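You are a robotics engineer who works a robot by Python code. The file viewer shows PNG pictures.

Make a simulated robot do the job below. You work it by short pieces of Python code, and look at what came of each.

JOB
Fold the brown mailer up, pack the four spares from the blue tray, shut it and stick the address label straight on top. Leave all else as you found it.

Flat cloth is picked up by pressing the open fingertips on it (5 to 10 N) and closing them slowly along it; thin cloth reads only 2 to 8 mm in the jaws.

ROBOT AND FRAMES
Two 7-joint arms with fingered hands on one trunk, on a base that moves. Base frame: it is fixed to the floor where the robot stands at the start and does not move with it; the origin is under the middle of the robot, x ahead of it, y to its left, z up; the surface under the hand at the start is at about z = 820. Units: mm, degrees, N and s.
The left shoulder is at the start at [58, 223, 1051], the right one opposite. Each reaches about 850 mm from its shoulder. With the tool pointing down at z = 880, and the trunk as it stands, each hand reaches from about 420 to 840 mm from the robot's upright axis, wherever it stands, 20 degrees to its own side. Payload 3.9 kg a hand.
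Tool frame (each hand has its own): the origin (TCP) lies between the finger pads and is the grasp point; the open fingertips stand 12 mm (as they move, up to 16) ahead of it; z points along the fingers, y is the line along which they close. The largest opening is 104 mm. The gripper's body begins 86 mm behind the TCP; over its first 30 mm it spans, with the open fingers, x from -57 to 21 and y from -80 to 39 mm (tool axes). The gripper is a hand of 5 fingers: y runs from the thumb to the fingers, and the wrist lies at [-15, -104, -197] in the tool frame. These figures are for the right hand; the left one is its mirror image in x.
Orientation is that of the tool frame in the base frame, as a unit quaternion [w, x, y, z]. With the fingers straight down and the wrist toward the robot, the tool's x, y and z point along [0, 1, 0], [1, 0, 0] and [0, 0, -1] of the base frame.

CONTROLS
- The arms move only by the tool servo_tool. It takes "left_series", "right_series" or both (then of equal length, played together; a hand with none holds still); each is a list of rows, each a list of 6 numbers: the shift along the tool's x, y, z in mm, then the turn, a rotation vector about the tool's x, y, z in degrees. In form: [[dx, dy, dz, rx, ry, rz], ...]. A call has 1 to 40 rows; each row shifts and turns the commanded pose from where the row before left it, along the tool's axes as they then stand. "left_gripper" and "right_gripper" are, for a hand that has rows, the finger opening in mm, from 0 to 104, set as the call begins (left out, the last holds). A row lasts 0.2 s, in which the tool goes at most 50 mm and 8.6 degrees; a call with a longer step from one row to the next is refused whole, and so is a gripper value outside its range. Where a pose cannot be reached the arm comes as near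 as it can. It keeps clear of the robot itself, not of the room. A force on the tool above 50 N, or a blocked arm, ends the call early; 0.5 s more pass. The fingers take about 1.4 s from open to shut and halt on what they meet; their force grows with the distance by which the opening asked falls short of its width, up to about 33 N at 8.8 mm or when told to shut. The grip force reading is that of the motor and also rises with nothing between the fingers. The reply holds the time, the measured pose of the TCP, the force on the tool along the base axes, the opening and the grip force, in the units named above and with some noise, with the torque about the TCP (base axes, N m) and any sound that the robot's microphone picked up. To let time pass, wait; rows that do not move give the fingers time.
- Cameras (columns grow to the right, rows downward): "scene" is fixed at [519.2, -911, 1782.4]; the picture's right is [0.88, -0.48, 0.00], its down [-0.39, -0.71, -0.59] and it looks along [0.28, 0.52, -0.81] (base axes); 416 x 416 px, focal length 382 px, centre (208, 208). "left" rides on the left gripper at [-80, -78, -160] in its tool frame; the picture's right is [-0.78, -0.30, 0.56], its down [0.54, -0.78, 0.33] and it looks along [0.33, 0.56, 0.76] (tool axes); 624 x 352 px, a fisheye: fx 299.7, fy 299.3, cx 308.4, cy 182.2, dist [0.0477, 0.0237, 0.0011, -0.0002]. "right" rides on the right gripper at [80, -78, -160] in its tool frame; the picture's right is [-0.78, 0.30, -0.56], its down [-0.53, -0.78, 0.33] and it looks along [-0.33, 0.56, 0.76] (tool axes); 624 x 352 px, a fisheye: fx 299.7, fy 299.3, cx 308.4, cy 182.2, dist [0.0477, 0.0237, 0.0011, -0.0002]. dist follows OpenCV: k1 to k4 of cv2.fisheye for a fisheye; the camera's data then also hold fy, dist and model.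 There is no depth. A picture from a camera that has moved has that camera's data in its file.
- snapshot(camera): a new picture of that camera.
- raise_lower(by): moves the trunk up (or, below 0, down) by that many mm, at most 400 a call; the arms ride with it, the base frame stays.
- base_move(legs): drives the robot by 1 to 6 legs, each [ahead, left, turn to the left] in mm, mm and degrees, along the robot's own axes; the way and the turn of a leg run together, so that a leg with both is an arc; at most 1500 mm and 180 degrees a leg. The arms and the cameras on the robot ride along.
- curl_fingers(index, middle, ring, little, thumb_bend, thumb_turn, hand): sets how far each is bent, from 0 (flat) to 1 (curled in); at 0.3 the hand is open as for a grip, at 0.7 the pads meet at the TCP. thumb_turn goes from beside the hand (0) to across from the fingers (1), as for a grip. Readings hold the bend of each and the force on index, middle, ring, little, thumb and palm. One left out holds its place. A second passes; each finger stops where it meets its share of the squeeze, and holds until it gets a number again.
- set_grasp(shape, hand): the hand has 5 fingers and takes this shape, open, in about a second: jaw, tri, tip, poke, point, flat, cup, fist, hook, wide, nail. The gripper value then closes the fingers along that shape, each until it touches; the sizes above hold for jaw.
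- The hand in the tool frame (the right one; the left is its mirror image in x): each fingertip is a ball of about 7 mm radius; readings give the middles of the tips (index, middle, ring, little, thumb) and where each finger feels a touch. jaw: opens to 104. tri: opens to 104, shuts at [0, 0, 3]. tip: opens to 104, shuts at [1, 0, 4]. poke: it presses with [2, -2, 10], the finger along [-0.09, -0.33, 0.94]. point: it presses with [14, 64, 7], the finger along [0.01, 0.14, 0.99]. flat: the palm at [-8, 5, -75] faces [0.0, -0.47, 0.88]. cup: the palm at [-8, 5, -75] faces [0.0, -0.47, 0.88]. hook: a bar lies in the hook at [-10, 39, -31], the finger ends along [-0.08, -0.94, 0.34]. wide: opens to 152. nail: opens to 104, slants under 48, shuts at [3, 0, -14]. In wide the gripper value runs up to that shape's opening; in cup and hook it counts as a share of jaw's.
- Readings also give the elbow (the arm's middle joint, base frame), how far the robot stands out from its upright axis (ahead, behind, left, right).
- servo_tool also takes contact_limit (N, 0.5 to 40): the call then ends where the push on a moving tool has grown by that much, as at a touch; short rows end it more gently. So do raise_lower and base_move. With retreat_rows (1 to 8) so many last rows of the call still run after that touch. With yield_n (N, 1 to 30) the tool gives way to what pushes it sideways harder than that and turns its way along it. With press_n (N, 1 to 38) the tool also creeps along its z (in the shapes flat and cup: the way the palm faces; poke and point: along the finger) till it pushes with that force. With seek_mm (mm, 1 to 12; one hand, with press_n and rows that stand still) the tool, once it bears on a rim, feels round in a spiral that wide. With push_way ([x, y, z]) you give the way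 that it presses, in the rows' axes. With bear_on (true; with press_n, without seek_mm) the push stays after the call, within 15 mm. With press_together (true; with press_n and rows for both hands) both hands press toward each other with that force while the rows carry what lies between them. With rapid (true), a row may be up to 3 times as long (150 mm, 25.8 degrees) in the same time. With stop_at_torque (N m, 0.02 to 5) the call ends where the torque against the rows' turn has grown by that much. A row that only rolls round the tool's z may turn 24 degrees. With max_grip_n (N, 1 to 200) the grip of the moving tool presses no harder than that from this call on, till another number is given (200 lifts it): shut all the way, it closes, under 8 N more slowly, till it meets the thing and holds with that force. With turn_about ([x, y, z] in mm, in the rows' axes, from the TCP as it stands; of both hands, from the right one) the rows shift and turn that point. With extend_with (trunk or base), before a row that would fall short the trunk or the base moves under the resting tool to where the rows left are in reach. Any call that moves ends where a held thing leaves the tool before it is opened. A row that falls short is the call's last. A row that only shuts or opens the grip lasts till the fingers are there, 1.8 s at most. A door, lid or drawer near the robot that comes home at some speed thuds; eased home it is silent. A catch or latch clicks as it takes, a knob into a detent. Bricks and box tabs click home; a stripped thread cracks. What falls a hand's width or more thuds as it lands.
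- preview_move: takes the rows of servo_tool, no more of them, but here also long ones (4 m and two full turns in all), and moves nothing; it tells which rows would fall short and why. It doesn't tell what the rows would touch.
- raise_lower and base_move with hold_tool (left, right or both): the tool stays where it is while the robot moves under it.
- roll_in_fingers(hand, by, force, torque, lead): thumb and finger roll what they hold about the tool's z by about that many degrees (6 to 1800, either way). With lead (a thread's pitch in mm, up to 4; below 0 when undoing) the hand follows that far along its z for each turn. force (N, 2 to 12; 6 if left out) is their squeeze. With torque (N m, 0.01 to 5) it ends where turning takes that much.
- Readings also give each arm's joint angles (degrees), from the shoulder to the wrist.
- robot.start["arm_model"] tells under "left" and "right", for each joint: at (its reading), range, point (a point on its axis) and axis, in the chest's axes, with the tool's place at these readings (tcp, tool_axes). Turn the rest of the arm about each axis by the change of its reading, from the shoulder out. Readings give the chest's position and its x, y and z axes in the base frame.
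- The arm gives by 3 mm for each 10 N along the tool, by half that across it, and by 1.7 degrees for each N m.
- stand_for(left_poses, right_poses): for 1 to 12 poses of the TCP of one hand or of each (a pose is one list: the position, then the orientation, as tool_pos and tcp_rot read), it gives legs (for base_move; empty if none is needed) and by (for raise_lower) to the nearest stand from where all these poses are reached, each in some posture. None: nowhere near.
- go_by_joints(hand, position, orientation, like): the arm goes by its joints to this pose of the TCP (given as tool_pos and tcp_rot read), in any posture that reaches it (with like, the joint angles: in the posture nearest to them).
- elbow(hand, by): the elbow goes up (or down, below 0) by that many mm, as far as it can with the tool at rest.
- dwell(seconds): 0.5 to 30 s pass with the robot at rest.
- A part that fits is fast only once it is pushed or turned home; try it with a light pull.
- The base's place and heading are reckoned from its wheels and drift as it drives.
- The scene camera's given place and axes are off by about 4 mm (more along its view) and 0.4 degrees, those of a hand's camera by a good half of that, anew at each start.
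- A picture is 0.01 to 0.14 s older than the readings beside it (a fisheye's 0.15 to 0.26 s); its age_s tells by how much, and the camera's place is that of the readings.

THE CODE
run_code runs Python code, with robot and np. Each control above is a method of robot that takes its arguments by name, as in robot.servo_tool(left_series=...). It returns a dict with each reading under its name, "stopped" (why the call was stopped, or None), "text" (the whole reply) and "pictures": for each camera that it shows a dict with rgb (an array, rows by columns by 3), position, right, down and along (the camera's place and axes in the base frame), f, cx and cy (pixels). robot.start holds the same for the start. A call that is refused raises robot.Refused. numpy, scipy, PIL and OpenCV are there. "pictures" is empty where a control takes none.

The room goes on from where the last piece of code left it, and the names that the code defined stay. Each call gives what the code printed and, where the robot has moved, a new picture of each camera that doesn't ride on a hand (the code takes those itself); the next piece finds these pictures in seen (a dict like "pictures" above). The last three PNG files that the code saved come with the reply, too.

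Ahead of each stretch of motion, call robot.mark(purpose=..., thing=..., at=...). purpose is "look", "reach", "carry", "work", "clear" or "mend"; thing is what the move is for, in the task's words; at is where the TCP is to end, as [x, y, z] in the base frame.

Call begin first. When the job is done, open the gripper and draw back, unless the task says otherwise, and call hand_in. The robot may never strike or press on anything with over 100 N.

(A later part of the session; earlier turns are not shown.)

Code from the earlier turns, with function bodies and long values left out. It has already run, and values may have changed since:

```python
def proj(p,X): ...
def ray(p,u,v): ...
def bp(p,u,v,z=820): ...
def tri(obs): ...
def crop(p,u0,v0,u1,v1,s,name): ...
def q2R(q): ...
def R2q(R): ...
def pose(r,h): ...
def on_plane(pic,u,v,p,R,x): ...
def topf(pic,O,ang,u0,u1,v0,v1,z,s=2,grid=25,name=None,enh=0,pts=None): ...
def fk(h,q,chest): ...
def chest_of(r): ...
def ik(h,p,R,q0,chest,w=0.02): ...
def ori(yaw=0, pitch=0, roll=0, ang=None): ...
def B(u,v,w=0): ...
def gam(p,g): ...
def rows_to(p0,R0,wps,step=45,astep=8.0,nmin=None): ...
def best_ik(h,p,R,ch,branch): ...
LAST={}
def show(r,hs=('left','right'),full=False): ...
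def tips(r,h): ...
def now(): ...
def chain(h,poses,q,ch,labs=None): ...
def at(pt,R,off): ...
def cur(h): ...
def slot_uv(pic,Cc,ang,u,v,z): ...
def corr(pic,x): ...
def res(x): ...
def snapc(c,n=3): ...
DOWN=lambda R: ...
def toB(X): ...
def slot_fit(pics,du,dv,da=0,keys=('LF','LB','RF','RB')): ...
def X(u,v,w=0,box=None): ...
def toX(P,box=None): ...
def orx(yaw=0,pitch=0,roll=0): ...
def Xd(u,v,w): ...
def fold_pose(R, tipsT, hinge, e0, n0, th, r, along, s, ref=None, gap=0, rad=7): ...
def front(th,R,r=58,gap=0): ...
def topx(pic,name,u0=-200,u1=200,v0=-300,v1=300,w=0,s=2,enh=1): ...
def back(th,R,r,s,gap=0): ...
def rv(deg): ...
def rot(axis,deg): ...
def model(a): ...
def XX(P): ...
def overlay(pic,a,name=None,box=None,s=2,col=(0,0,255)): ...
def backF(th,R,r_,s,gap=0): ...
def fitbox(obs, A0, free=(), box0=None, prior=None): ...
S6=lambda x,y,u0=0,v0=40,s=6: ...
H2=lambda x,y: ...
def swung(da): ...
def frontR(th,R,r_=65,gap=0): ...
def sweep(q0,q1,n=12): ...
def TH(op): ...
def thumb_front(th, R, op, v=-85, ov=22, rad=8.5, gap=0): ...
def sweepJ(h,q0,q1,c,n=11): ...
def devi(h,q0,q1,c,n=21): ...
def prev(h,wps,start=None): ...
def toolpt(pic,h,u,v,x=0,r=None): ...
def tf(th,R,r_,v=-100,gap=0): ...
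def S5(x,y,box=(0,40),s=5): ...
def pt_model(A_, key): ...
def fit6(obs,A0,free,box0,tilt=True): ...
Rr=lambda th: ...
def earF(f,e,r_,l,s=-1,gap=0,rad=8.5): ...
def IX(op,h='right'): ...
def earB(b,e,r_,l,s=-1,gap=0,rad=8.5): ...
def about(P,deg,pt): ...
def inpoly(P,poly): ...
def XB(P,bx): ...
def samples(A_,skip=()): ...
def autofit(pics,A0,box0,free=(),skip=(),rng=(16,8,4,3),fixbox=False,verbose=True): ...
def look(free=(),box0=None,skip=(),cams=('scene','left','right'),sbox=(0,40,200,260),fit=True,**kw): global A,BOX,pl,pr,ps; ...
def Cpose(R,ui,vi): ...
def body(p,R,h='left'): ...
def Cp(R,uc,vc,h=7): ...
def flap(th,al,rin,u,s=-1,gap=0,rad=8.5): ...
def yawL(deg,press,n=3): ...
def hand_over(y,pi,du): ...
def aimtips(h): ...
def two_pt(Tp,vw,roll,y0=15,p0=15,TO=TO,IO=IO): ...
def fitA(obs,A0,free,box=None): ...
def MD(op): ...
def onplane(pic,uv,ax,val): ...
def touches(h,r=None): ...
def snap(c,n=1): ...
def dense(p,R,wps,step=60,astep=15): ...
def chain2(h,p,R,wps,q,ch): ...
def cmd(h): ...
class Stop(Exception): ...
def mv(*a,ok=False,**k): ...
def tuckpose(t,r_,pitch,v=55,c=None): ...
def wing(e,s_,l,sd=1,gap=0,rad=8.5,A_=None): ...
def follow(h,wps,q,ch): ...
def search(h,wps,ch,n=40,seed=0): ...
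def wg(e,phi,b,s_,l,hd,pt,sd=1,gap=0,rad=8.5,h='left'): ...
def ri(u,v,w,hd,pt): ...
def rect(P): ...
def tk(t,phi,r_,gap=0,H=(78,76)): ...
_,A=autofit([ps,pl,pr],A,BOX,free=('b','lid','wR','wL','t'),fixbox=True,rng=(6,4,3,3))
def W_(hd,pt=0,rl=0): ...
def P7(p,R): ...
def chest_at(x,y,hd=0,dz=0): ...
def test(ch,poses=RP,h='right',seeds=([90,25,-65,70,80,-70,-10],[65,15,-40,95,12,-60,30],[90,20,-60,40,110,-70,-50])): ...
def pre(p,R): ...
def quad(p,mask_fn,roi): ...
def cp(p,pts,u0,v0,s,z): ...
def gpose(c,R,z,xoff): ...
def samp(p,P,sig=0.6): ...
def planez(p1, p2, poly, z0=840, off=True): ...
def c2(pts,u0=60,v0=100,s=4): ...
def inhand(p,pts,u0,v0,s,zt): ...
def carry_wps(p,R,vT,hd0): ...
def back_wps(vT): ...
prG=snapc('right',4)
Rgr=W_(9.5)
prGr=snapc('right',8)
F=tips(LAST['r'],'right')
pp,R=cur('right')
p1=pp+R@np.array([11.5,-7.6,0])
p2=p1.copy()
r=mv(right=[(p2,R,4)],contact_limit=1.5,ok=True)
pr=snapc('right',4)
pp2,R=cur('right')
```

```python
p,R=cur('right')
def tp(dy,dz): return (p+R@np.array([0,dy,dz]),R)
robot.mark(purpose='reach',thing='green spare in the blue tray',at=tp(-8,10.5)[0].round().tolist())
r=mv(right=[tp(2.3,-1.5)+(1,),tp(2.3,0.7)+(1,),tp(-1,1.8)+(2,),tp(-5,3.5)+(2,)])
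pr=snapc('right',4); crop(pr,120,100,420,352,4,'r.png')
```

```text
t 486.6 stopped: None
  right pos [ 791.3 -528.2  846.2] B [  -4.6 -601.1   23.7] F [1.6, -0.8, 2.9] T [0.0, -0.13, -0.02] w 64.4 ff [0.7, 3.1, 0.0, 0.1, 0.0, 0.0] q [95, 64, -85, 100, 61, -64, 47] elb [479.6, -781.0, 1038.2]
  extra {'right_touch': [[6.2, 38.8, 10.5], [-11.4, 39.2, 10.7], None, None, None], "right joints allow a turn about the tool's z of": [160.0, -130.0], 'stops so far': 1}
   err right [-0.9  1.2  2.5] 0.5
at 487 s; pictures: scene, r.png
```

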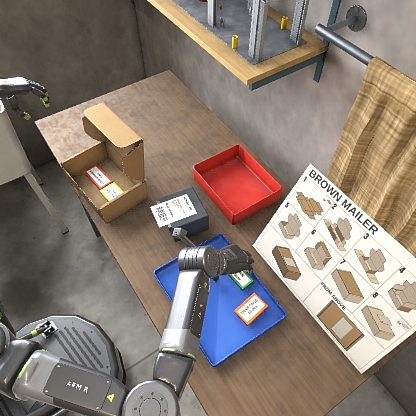

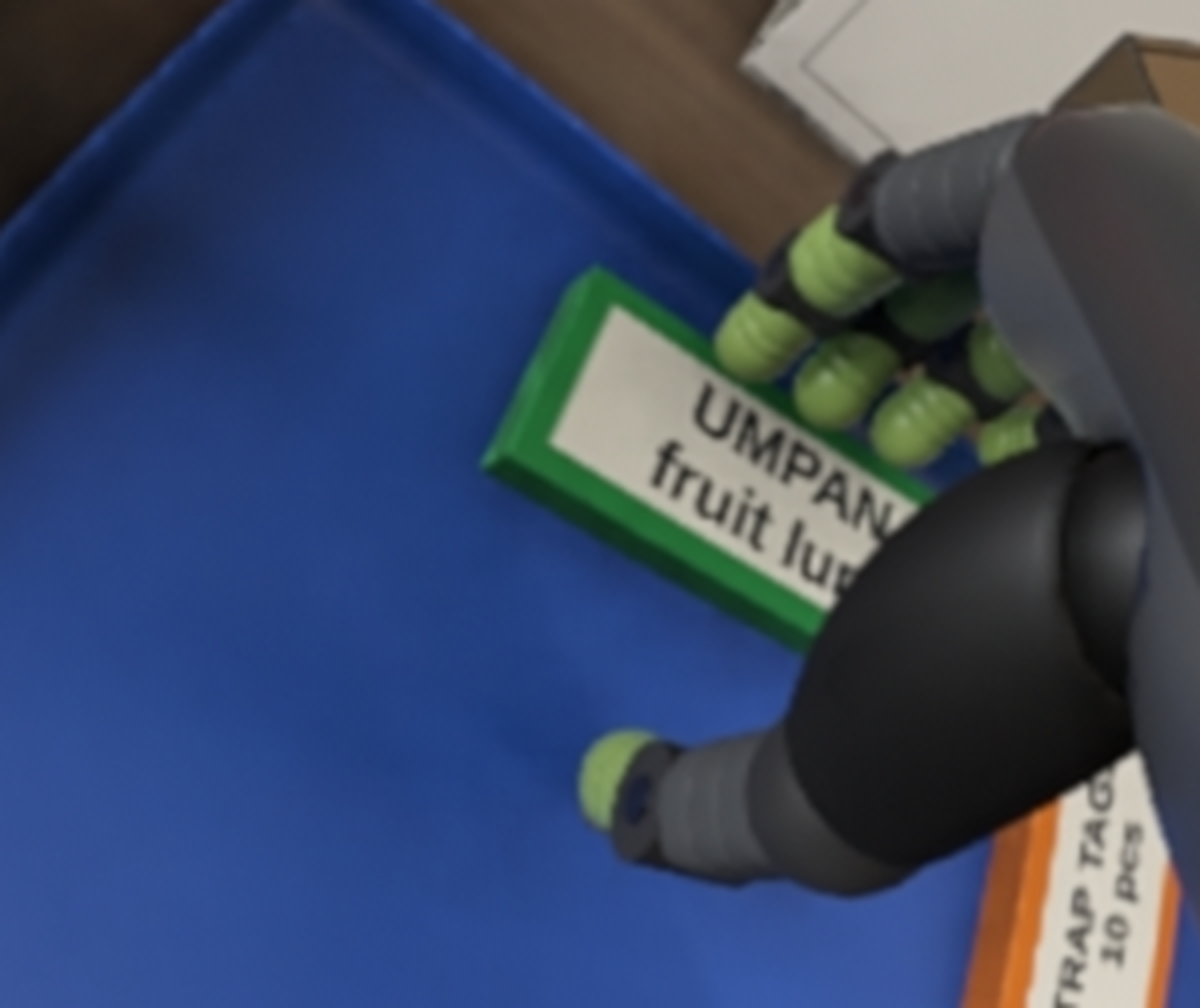

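```python
p,R=cur('right'); s0=cmd('right'); print(s0[0]-p)
def tq(dy,z): q=p+Rgr@np.array([0,dy,0]); q[2]=z; return (q,Rgr)
robot.mark(purpose='reach',thing='green spare in the blue tray',at=tq(-5,836)[0].round().tolist())
r=mv(right=[tq(-14,s0[0][2]+0.3)+(3,),tq(-12,850)+(1,),tq(-4.5,849)+(1,),tq(-4.5,836.3)+(3,)],start={'right':s0},ok=True)
pr=snapc('right',4); crop(pr,120,100,420,352,4,'r.png')
```

```text
cmd offset right [-0.9 -1.  -1.7  1.  -0.1  0.3]
[-0.90259533 -0.95611698 -1.74592768]
t 488.5 stopped: None
  right pos [ 786.9 -530.2  836.9] B [  -9.1 -602.7   14.4] F [0.3, -0.6, 0.1] T [0.03, -0.05, 0.02] w 63.5 ff [0.1, 0.3, 0.0, 0.0, 0.1, 0.0] q [94, 64, -85, 100, 61, -64, 47] elb [479.2, -780.7, 1036.9]
  extra {'right_touch': [None, [-5.8, 38.2, 12.1], None, None, None], "right joints allow a turn about the tool's z of": [160.0, -130.0], 'stops so far': 1}
   err right [ 0.  -1.3  0.6] 1.1
at 489 s; pictures: scene, r.png
```

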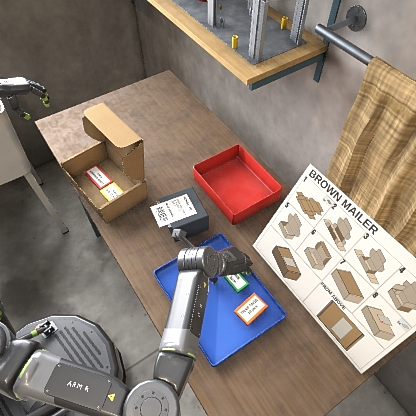

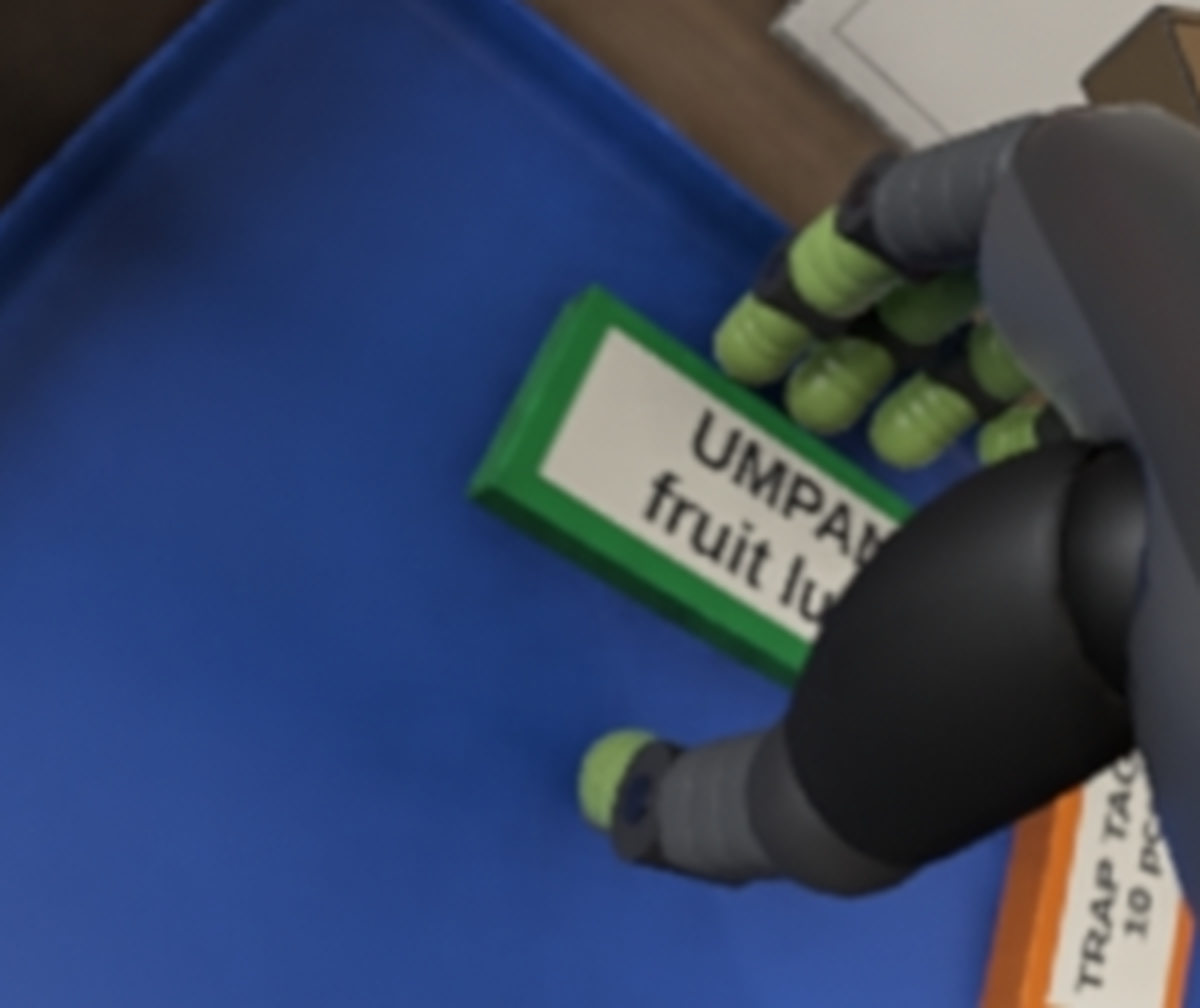

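```python
r=show(robot.servo_tool(right_series=[[0,-3,0.3,0,0,0]],right_gripper=20,max_grip_n=12),('right',))
r=show(robot.servo_tool(right_series=[[0.]*6]*2),('right',)) if r['right_finger forces'][4]<8 else r
prG=snapc('right',4); crop(prG,60,60,460,352,3,'r.png')
print(r['right_fingertips'])
```

```text
t 489.2 stopped: None
  right pos [ 783.4 -529.2  836.9] B [ -12.5 -601.4   14.4] F [0.9, 0.2, 1.7] T [0.01, -0.02, 0.02] w 36.1 ff [1.6, 2.1, 1.2, 0.1, 3.9, 0.0] q [94, 64, -85, 101, 61, -64, 48] elb [479.3, -780.1, 1035.9]
  extra {'right_touch': [[6.0, 18.8, 3.7], [-8.7, 19.0, 6.8], [-28.3, 18.3, 1.7], None, [0.3, -22.2, 3.4]], "right joints allow a turn about the tool's z of": [160.0, -130.0], 'stops so far': 1}
t 490.0 stopped: None
  right pos [ 783.3 -529.1  836.6] B [ -12.6 -601.3   14.1] F [-0.2, -0.7, 0.1] T [-0.01, -0.04, 0.0] w 34.5 ff [6.6, 3.8, 1.5, 0.0, 11.4, 0.0] q [94, 64, -85, 101, 61, -64, 48] elb [479.3, -780.1, 1035.9]
  extra {'left_mean force': [-0.12, 0.0, -0.34], 'right_mean force': [-0.1, -0.29, 0.26], 'right_touch': [[7.3, 19.4, 3.1], [-11.1, 17.6, 4.1], [-27.4, 18.0, 1.5], None, [1.2, -20.9, 3.2]], "right joints allow a turn about the tool's z of": [160.0, -130.0], 'stops so far': 1}
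[[6.1, 22.5, 2.9], [-10.4, 23.8, 4.2], [-27.5, 24.2, -0.4], [-41.8, 18.9, -12.2], [0.7, -27.3, 3.1]]
at 490 s; pictures: scene, r.png
```

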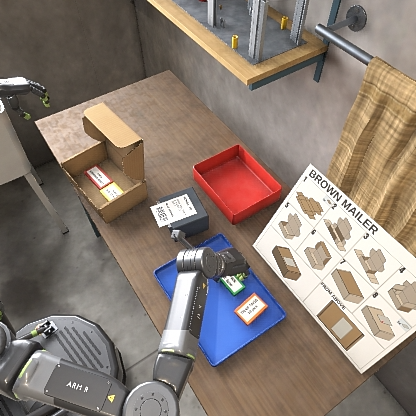

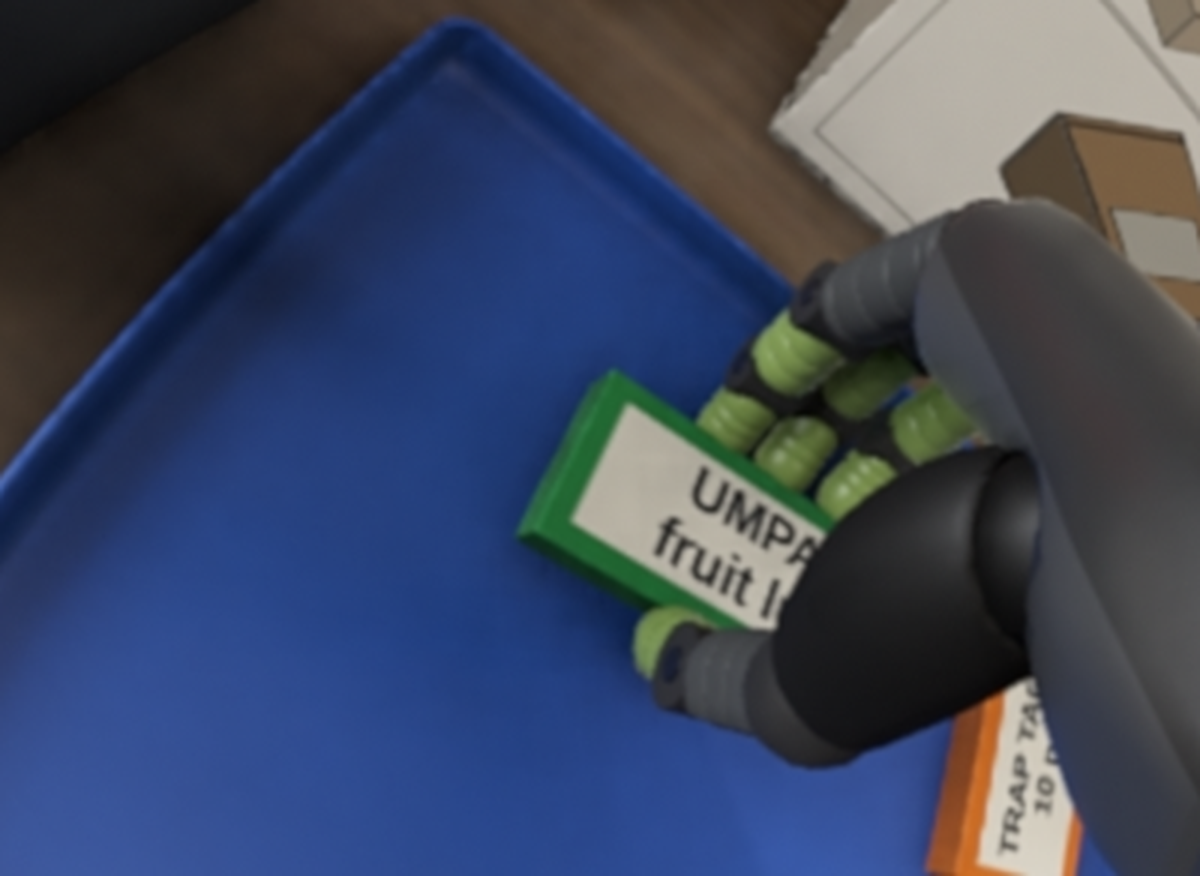

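```python
Pg=inhand(prG,[(614,369),(533,525),(835,522)],60,60,3,1); print(Pg.round(1).tolist())
p,R=cur('right')
wC=[(p+[-4,3,45],R,2),(np.array([730,-475,935.]),W_(11,2)),(np.array([610,-340,945.]),W_(16,7)),(X(-87,-115,120),orx(8,8)),(X(-52,-8,113),orx(3,5)),(X(-7,60,100),orx(2,1),2),(X(-2,60.5,60),orx(2,0),2)]
robot.mark(purpose='carry',thing='green spare into the mailer',at=X(-2,61,28).round().tolist())
r=mv(right=wC)
print(r['right_fingertips'],toX(cur('right')[0]))
look(fit=False,sbox=(40,80,170,240))
```

```text
[[36.5, 20.1, 1.0], [37.8, -19.0, 1.0], [-27.7, 17.8, 1.0]]
t 495.1 stopped: None
  right pos [594.9 -15.8 880.9] B [-154.9  -73.4   58.4] F [0.1, 0.0, -0.6] T [0.0, 0.03, 0.0] w 33.5 ff [6.2, 3.7, 1.0, 0.0, 11.1, 0.0] q [103, -16, -90, 68, 57, -88, 86] elb [522.8, -360.1, 1076.9]
  extra {'right_touch': [[6.0, 18.3, 4.5], [-11.8, 19.0, 3.9], [-26.7, 18.7, 0.5], None, [-1.0, -21.0, 2.8]], "right joints allow a turn about the tool's z of": [10.0, -120.0], 'stops so far': 1}
   err right [-0.  -0.5 -1.6] 0.2
[[6.1, 22.5, 2.9], [-10.4, 23.8, 4.2], [-26.5, 23.6, 0.5], [-41.8, 18.9, -12.2], [-1.0, -27.2, 2.6]] [-2.09605141 60.05000261 58.4       ]
L [[-12.0, 274.0, 172.0], [-11.0, 290.0, 172.0], [-10.0, 306.0, 176.0], [-9.0, 322.0, 188.0], [-79.0, 284.0, 154.0]]
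R [[20.0, 67.0, 56.0], [22.0, 50.0, 54.0], [22.0, 34.0, 58.0], [18.0, 19.0, 71.0], [-29.0, 58.0, 56.0]]
at 495 s; pictures: scene, s.png, l.png, r.png
```

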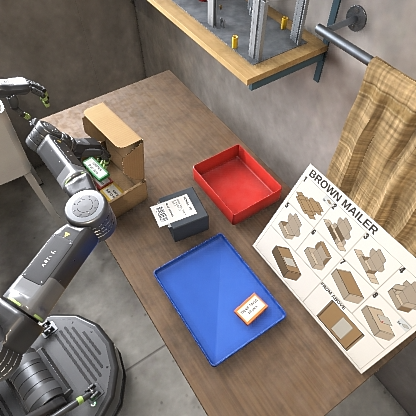

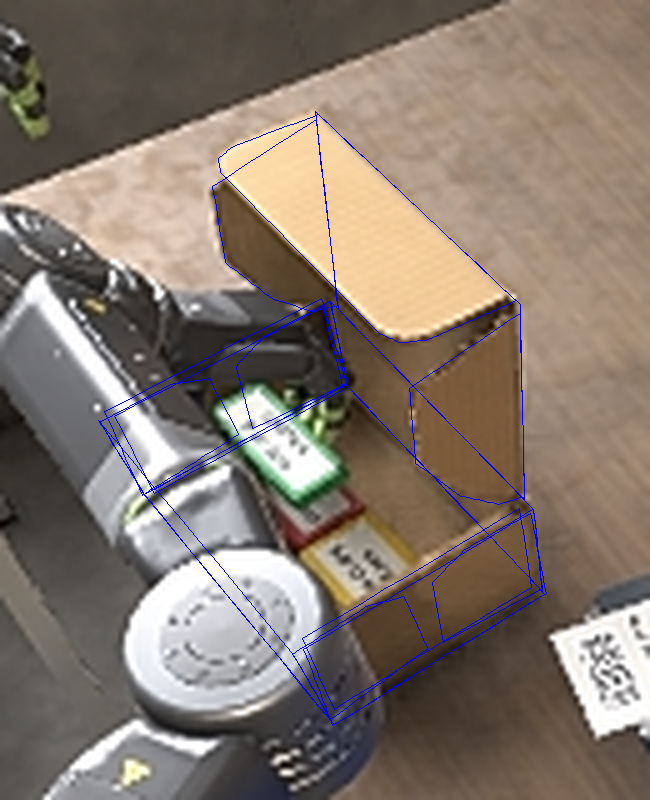

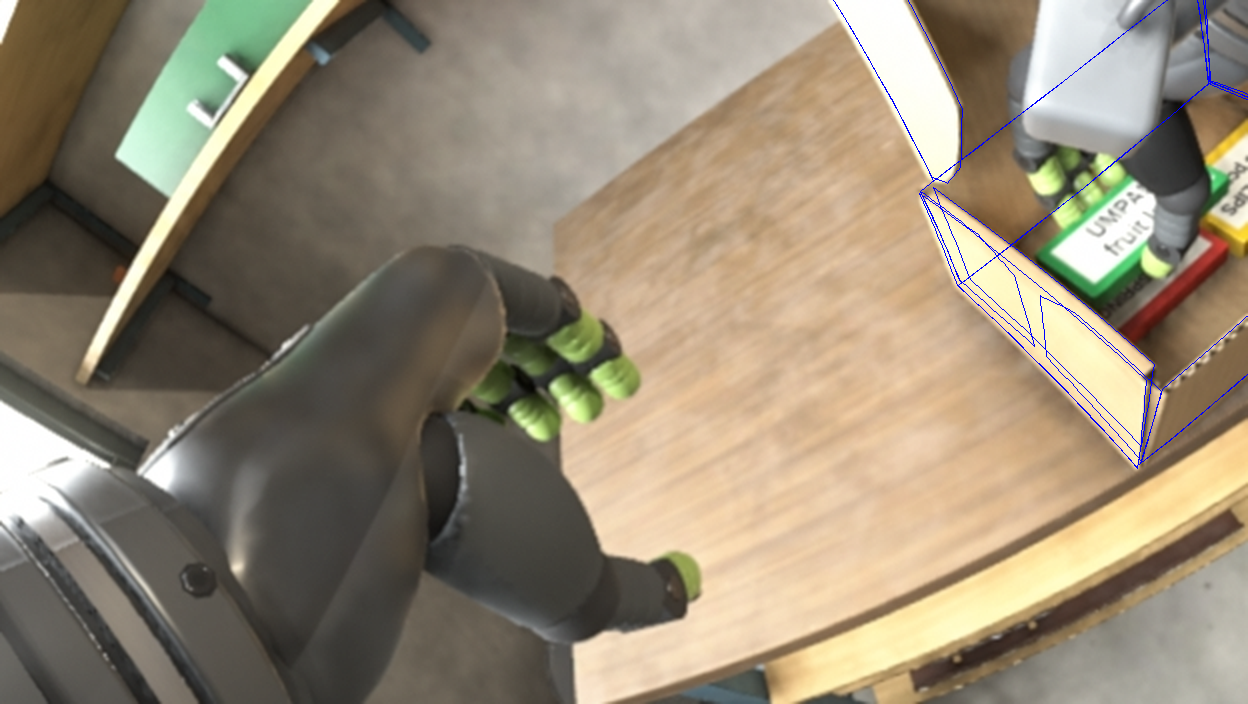

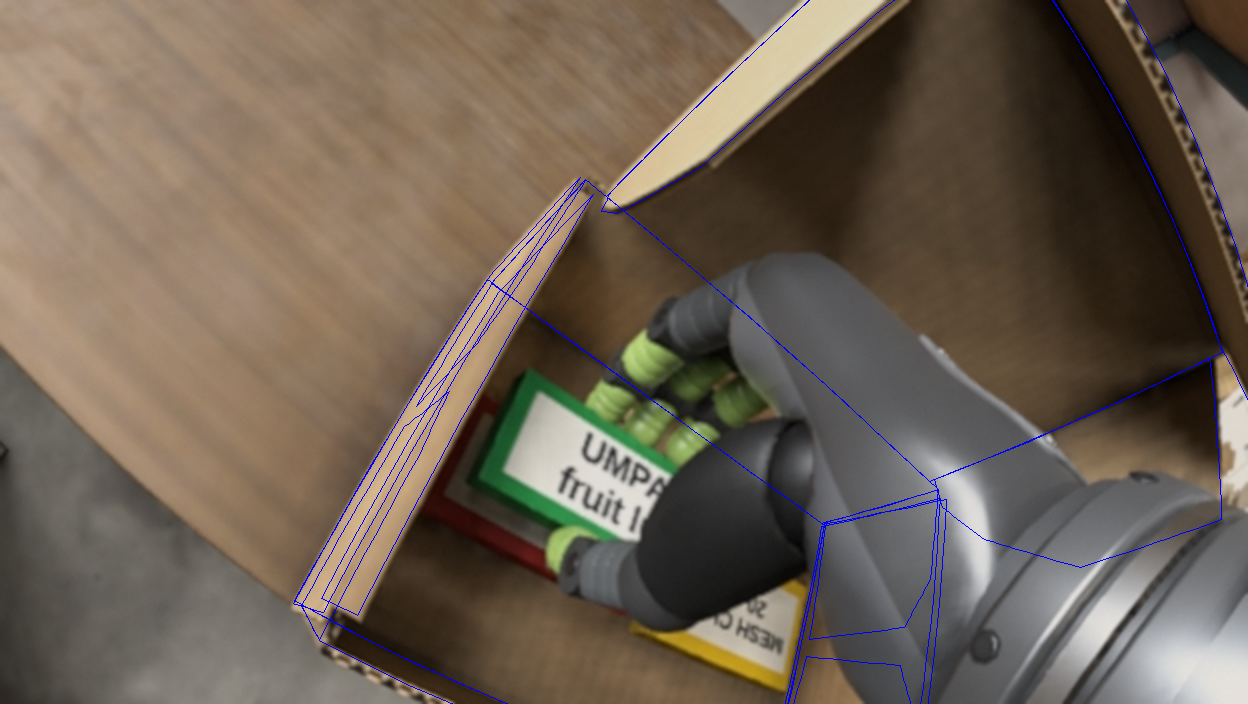

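```python
Rp=orx(2,0)
r=mv(right=[(X(-2.5,61.5,35),Rp,2)])
r=mv(right=[(X(-2.5,61.5,24),Rp,4)],contact_limit=2.5,ok=True)
print(toX(cur('right')[0]))
cO=np.array([793,-646.]); Ro=W_(102.6); gO=gpose(cO,Ro,872,-8)
wps=[(X(-4,61,70),orx(1,0),2),(X(-10,57,102),orx(0,1),1),(X(-54,-10,113),orx(3,5)),(X(-87,-112,120),orx(12,8)),(np.array([580,-320,942.]),W_(42,7)),(np.array([700,-540,920.]),W_(78,2)),gO+(3,)]
chain2('right',*cur('right'),wps+[gpose(cO,Ro,837,-8)],np.array(LAST['r']['right_joint angles']),chest_of(LAST['r']))
prev('right',wps+[gpose(cO,Ro,837,-8)])
```

```text
t 495.9 stopped: None
  right pos [594.1 -14.3 858.9] B [-155.5  -71.8   36.4] F [0.0, -0.4, -1.2] T [-0.01, 0.01, 0.0] w 33.5 ff [6.2, 3.7, 1.1, 0.0, 11.1, 0.1] q [101, -16, -92, 68, 55, -86, 87] elb [520.8, -356.1, 1062.9]
  extra {'right_touch': [[6.0, 19.2, 4.5], [-11.2, 18.4, 4.3], [-26.8, 19.0, 1.5], None, [-0.9, -20.1, 3.1]], "right joints allow a turn about the tool's z of": [10.0, -120.0], 'stops so far': 1}
   err right [-0.1  0.2  1.4] 0.2
t 497.5 stopped: stopped in row 4 (right hand): the force on the tool changed by as much as was asked; the commanded pose now lies on the row's line, as far along as the tool got
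  right pos [593.8 -13.5 848.2] B [-155.8  -71.    25.7] F [-0.4, 0.1, 0.5] T [-0.03, -0.02, 0.07] w 33.5 ff [6.5, 4.0, 1.0, 0.1, 11.3, 0.1] q [100, -17, -92, 67, 54, -86, 87] elb [520.0, -358.8, 1056.1]
  extra {'right_touch': [[6.4, 18.8, 3.3], [-10.5, 19.4, 3.4], [-28.3, 19.3, 1.0], None, [0.3, -20.6, 3.0]], "right joints allow a turn about the tool's z of": [10.0, -120.0], 'stops so far': 1, 'stopped in row 4 (right hand)': "the force on the tool changed by as much as was asked; the commanded pose now lies on the row's line, as far along as the tool got"}
   err right [-0.4  1.   1.7] 0.6
[-2.71221612 62.52393492 25.7       ]
0 [593. -15. 892.] [104 -16 -88  67  57 -89  86] 0.0 0.0 elb [ 519. -354. 1079.] wr [ 494.  -53. 1090.]
1 [588. -20. 924.] [107 -16 -86  69  58 -92  86] 0.0 0.0 elb [ 519. -357. 1096.] wr [ 485.  -57. 1120.]
2 [558. -95. 936.] [108  -3 -86  96  57 -99  96] 0.0 0.0 elb [ 552. -423. 1105.] wr [ 445. -140. 1123.]
3 [ 546. -201.  942.] [108  17 -84 123  57 -98  94] 0.0 0.0 elb [ 574. -535. 1106.] wr [ 432. -267. 1123.]
4 [ 580. -320.  942.] [104  50 -79 134  65 -75  60] 0.0 0.0 elb [ 528. -714. 1078.] wr [ 495. -417. 1125.]
5 [ 700. -540.  920.] [ 94  73 -73  94 116 -73 -43] 0.0 0.0 elb [ 440. -808. 1050.] wr [ 692. -652. 1113.]
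6 [ 785. -648.  872.] [  95   52  -75   38  116 -102  -97] 0.0 0.0 elb [ 521. -725. 1044.] wr [ 823. -746. 1069.]
7 [ 785. -648.  837.] [ 91  52 -75  38 117 -99 -99] 0.0 0.0 elb [ 520. -725. 1029.] wr [ 823. -746. 1034.]
every row is in reach
right fingertips at the last pose, as now bent (base frame): [[775.0, -627.0, 828.0], [791.0, -623.0, 828.0], [808.0, -619.0, 832.0], [822.0, -621.0, 844.0], [791.0, -674.0, 828.0]]
at 497 s; pictures: scene
```

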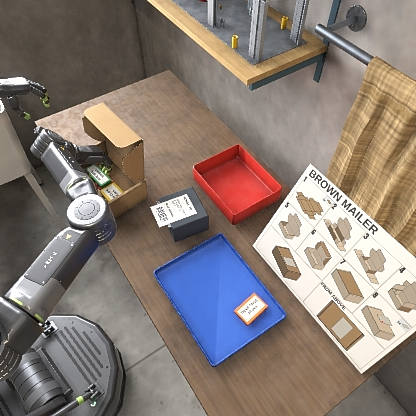

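```python
robot.mark(purpose='clear',thing='green spare',at=X(-10,57,102).round().tolist())
r=show(robot.servo_tool(right_series=[[0.]*6],right_gripper=64),('right',))
robot.mark(purpose='reach',thing='orange spare in the blue tray',at=gpose(cO,Ro,837,-8)[0].round().tolist())
gO=gpose(cO,Ro,875,-8); wps[-1]=gO+(3,)
r=mv(right=wps)
prO=snapc('right',8); crop(prO,120,100,420,352,4,'r.png')
ps=snapc('scene',3); overlay(ps,A,'s.png',(50,90,160,230),7)
```

```text
t 499.0 stopped: None
  right pos [593.8 -13.7 848. ] B [-155.8  -71.2   25.5] F [-0.3, 0.5, 0.3] T [0.03, 0.01, -0.01] w 63.5 ff [0.1, 0.0, 0.0, 0.0, 0.0, 0.1] q [100, -17, -92, 67, 54, -86, 87] elb [520.0, -358.8, 1056.1]
  extra {'left_mean force': [-0.11, -0.07, -0.02], 'right_mean force': [0.23, -0.18, 0.23], "right joints allow a turn about the tool's z of": [10.0, -120.0], 'stops so far': 1}
t 504.3 stopped: None
  right pos [ 785.8 -646.8  868.5] B [ -20.5 -718.8   46. ] F [0.7, 1.2, -0.1] T [0.01, 0.0, 0.01] w 62.9 ff [0.0, 0.0, 0.1, 0.1, 0.0, 0.0] q [98, 54, -82, 41, 122, -100, -97] elb [522.0, -736.5, 1050.8]
  extra {"right joints allow a turn about the tool's z of": [250.0, -20.0], 'stops so far': 1}
   err right [ 0.6  0.9 -6.5] 0.2
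at 504 s; pictures: scene, r.png, s.png
```

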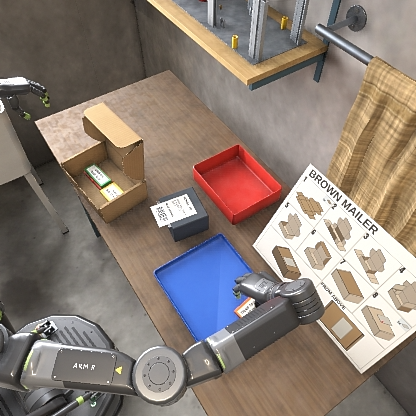

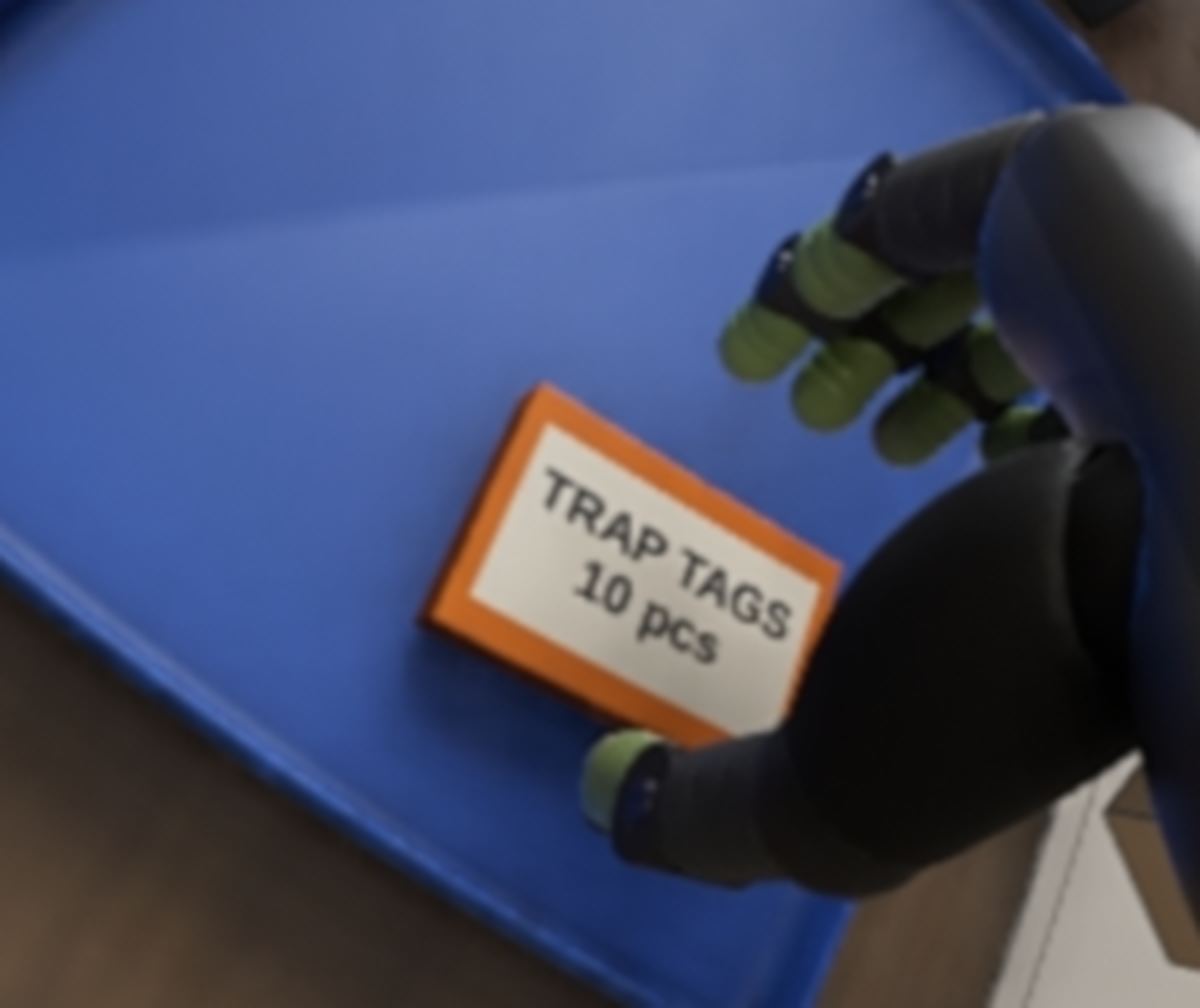

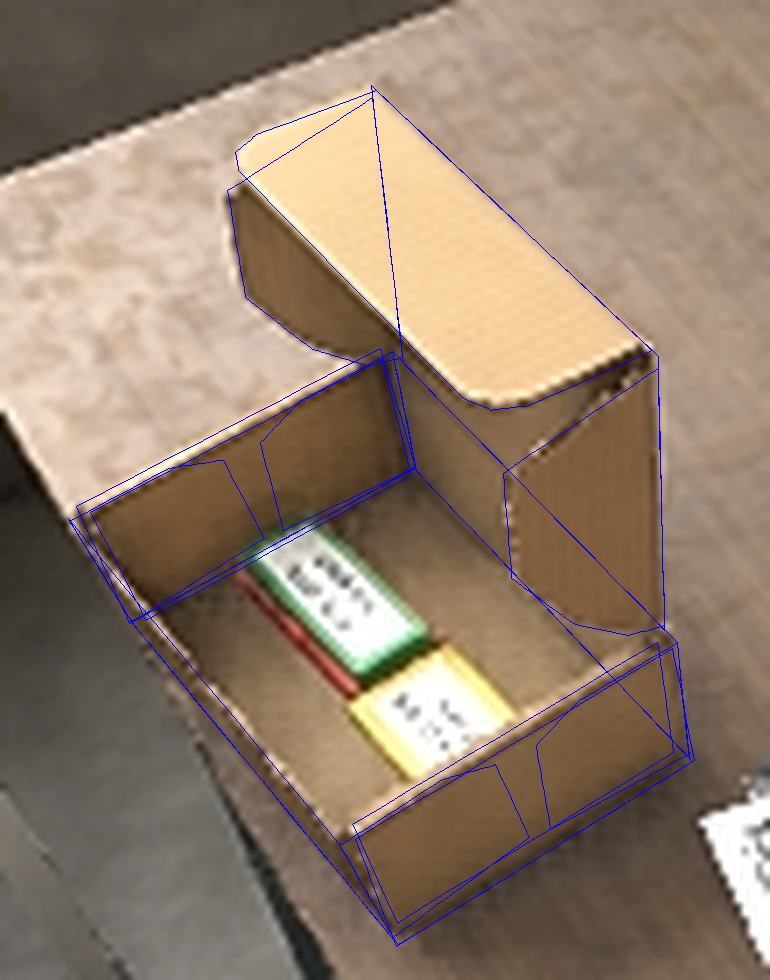

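```python
for z in (836,840):
    P=cp(prO,[(544,380),(429,617),(843,567)],120,100,4,z); print(z,P[:,:2].round(1).tolist(),np.linalg.norm(P[2]-P[0]).round(1),np.linalg.norm(P[1]-P[0]).round(1),(P[1]+P[2])/2)
P=cp(prO,[(544,380),(429,617),(843,567)],120,100,4,837)
e=P[2]-P[0]; cO=(P[1]+P[2])/2; hdO=np.degrees(np.arctan2(e[1],e[0]))+90; print(cO,hdO)
Ro=W_(hdO); g=gpose(cO,Ro,837.3,-8)
robot.mark(purpose='reach',thing='orange spare in the blue tray',at=g[0].round().tolist())
r=mv(right=[(g[0]+[0,0,12],Ro,2),(g[0],Ro,2)])
print(((cO-cur('right')[0])@cur('right')[1]).round(1))
pr=snapc('right',2); crop(pr,120,100,420,352,4,'r.png')
```

```text
836 [[751.7, -630.0], [762.1, -678.9], [824.2, -613.8]] 74.3 50.0 [ 793.13333768 -646.38270203  836.        ]
840 [[751.1, -632.3], [761.3, -680.2], [822.2, -616.5]] 72.7 49.0 [ 791.7349277  -648.37615313  840.        ]
[ 792.78373519 -646.88106481  837.        ] 102.53664863722017
t 506.2 stopped: None
  right pos [ 783.7 -650.4  837.9] B [ -22.9 -722.2   15.4] F [-1.1, 0.6, 0.1] T [0.01, 0.0, 0.02] w 62.9 ff [0.0, 0.0, 0.1, 0.0, 0.1, 0.0] q [94, 54, -82, 42, 122, -97, -99] elb [519.4, -740.3, 1032.2]
  extra {"right joints allow a turn about the tool's z of": [260.0, -20.0], 'stops so far': 1}
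   err right [-1.3 -1.8  0.6] 0.2
[-9.6  1.4  0.9]
at 506 s; pictures: scene, r.png
```

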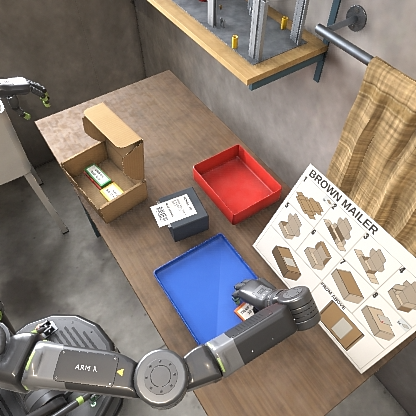

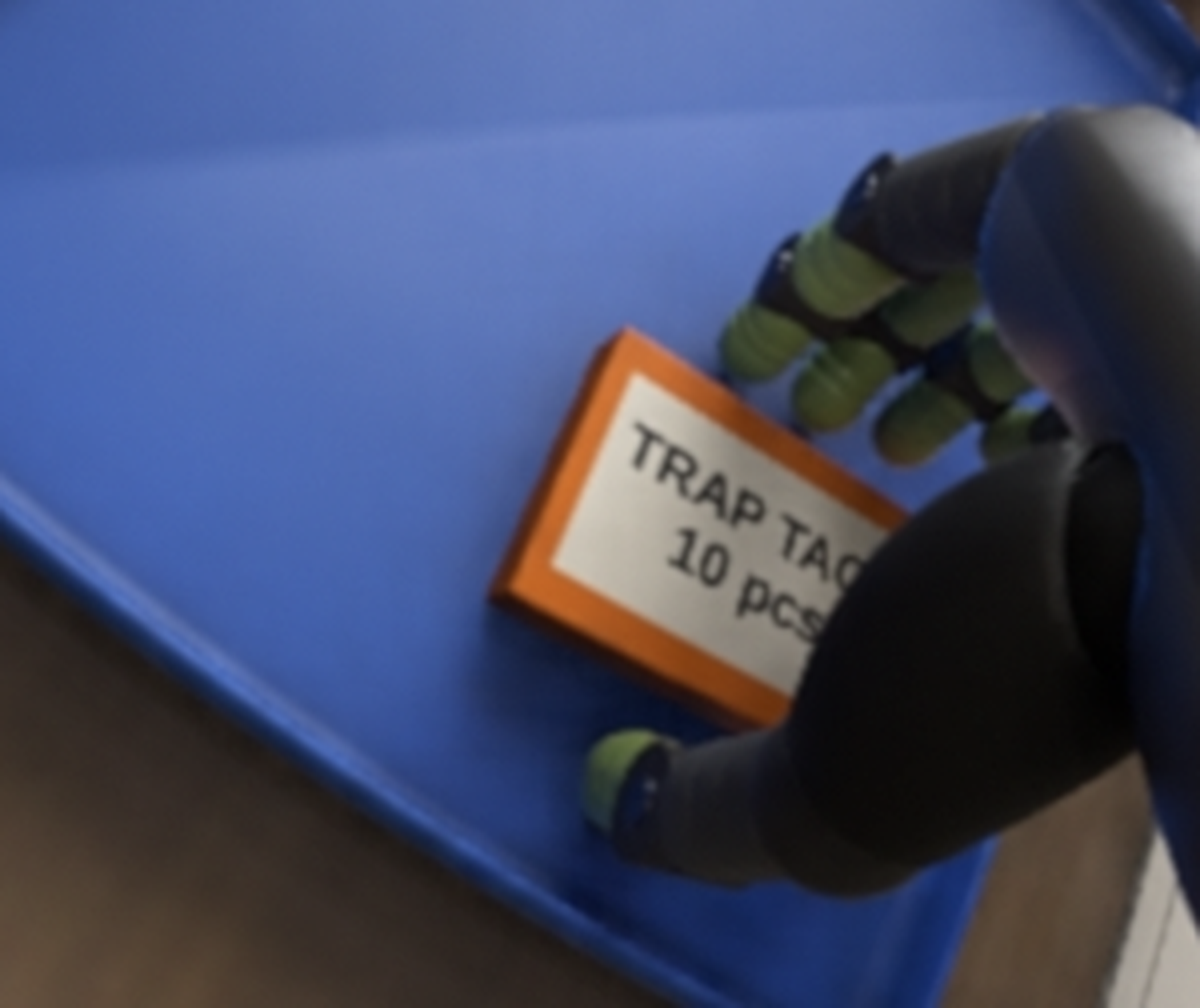

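```python
r=show(robot.servo_tool(right_series=[[0,0,1.2,0,0,0]],right_gripper=30,max_grip_n=12),('right',))
if r['right_finger forces'][4]<8: r=show(robot.servo_tool(right_series=[[0.]*6]*2),('right',))
print(r['right_fingertips'])
assert r['right_finger forces'][4]>8 and r['right_gripper_width']>38
p,R=cur('right')
wC=[(p+[-5,4,45],R,2),(np.array([700,-540,920.]),W_(80,2)),(np.array([580,-320,943.]),W_(44,7)),(X(-87,-112,120),orx(12,8)),(X(-60,-37,113),orx(3,5),2),(X(-8,-34,100),orx(1,1),2),(X(-2,-35,62),orx(1.5,0),2)]
robot.mark(purpose='carry',thing='orange spare into the mailer',at=X(-1,-36,28).round().tolist())
r=mv(right=wC)
print(r['right_fingertips'],toX(cur('right')[0]))
look(fit=False,sbox=(40,80,170,240))
```

```text
t 506.9 stopped: None
  right pos [ 783.5 -650.2  838.3] B [ -23.1 -722.    15.8] F [-0.4, 0.8, 0.9] T [-0.05, 0.0, 0.01] w 45.0 ff [1.7, 1.2, 1.5, 0.1, 4.2, 0.0] q [94, 54, -81, 42, 122, -97, -99] elb [519.4, -740.3, 1032.2]
  extra {'right_touch': [[5.5, 21.7, 4.3], [-11.1, 21.9, 5.5], [-27.7, 22.5, 3.1], None, [0.1, -28.7, 4.0]], "right joints allow a turn about the tool's z of": [260.0, -20.0], 'stops so far': 1}
t 507.7 stopped: None
  right pos [ 783.6 -650.4  837.9] B [ -23.  -722.2   15.4] F [-0.3, 0.4, 0.9] T [-0.03, 0.02, -0.03] w 43.0 ff [6.8, 3.9, 1.2, 0.1, 12.0, 0.0] q [94, 54, -82, 42, 122, -97, -99] elb [519.4, -740.3, 1032.2]
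  extra {'left_mean force': [0.25, 0.11, -0.03], 'right_mean force': [-0.02, 0.01, 0.56], 'right_touch': [[6.4, 24.4, 3.2], [-10.5, 24.4, 4.3], [-27.5, 22.7, 1.6], None, [0.4, -26.0, 2.9]], "right joints allow a turn about the tool's z of": [260.0, -20.0], 'stops so far': 1}
[[6.6, 29.3, 3.5], [-11.3, 29.3, 4.0], [-27.7, 28.1, -0.1], [-42.7, 24.3, -11.8], [1.0, -30.4, 3.1]]
t 513.0 stopped: None
  right pos [ 615.7 -108.3  887.2] B [-142.3 -167.4   64.7] F [-0.5, 0.1, 0.0] T [-0.01, 0.01, 0.01] w 41.9 ff [7.1, 3.9, 0.9, 0.1, 11.6, 0.0] q [107, 1, -92, 90, 60, -88, 92] elb [563.4, -446.7, 1096.0]
  extra {'right_touch': [[6.1, 23.3, 4.8], [-10.5, 23.9, 3.8], [-27.9, 23.9, 5.6], None, [-0.7, -26.7, 2.9]], "right joints allow a turn about the tool's z of": [70.0, -150.0], 'stops so far': 1}
   err right [1.6 0.6 2.7] 0.4
[[6.6, 29.3, 3.5], [-11.3, 29.3, 4.0], [-28.3, 27.0, -0.2], [-42.7, 24.3, -11.8], [-0.4, -30.7, 2.5]] [ -0.27802071 -34.74232178  64.7       ]
L [[-13.0, 274.0, 172.0], [-12.0, 290.0, 172.0], [-11.0, 306.0, 177.0], [-10.0, 322.0, 188.0], [-80.0, 284.0, 155.0]]
R [[29.0, -28.0, 61.0], [29.0, -45.0, 61.0], [27.0, -62.0, 65.0], [25.0, -77.0, 76.0], [-31.0, -36.0, 62.0]]
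at 513 s; pictures: scene, s.png, l.png, r.png
```

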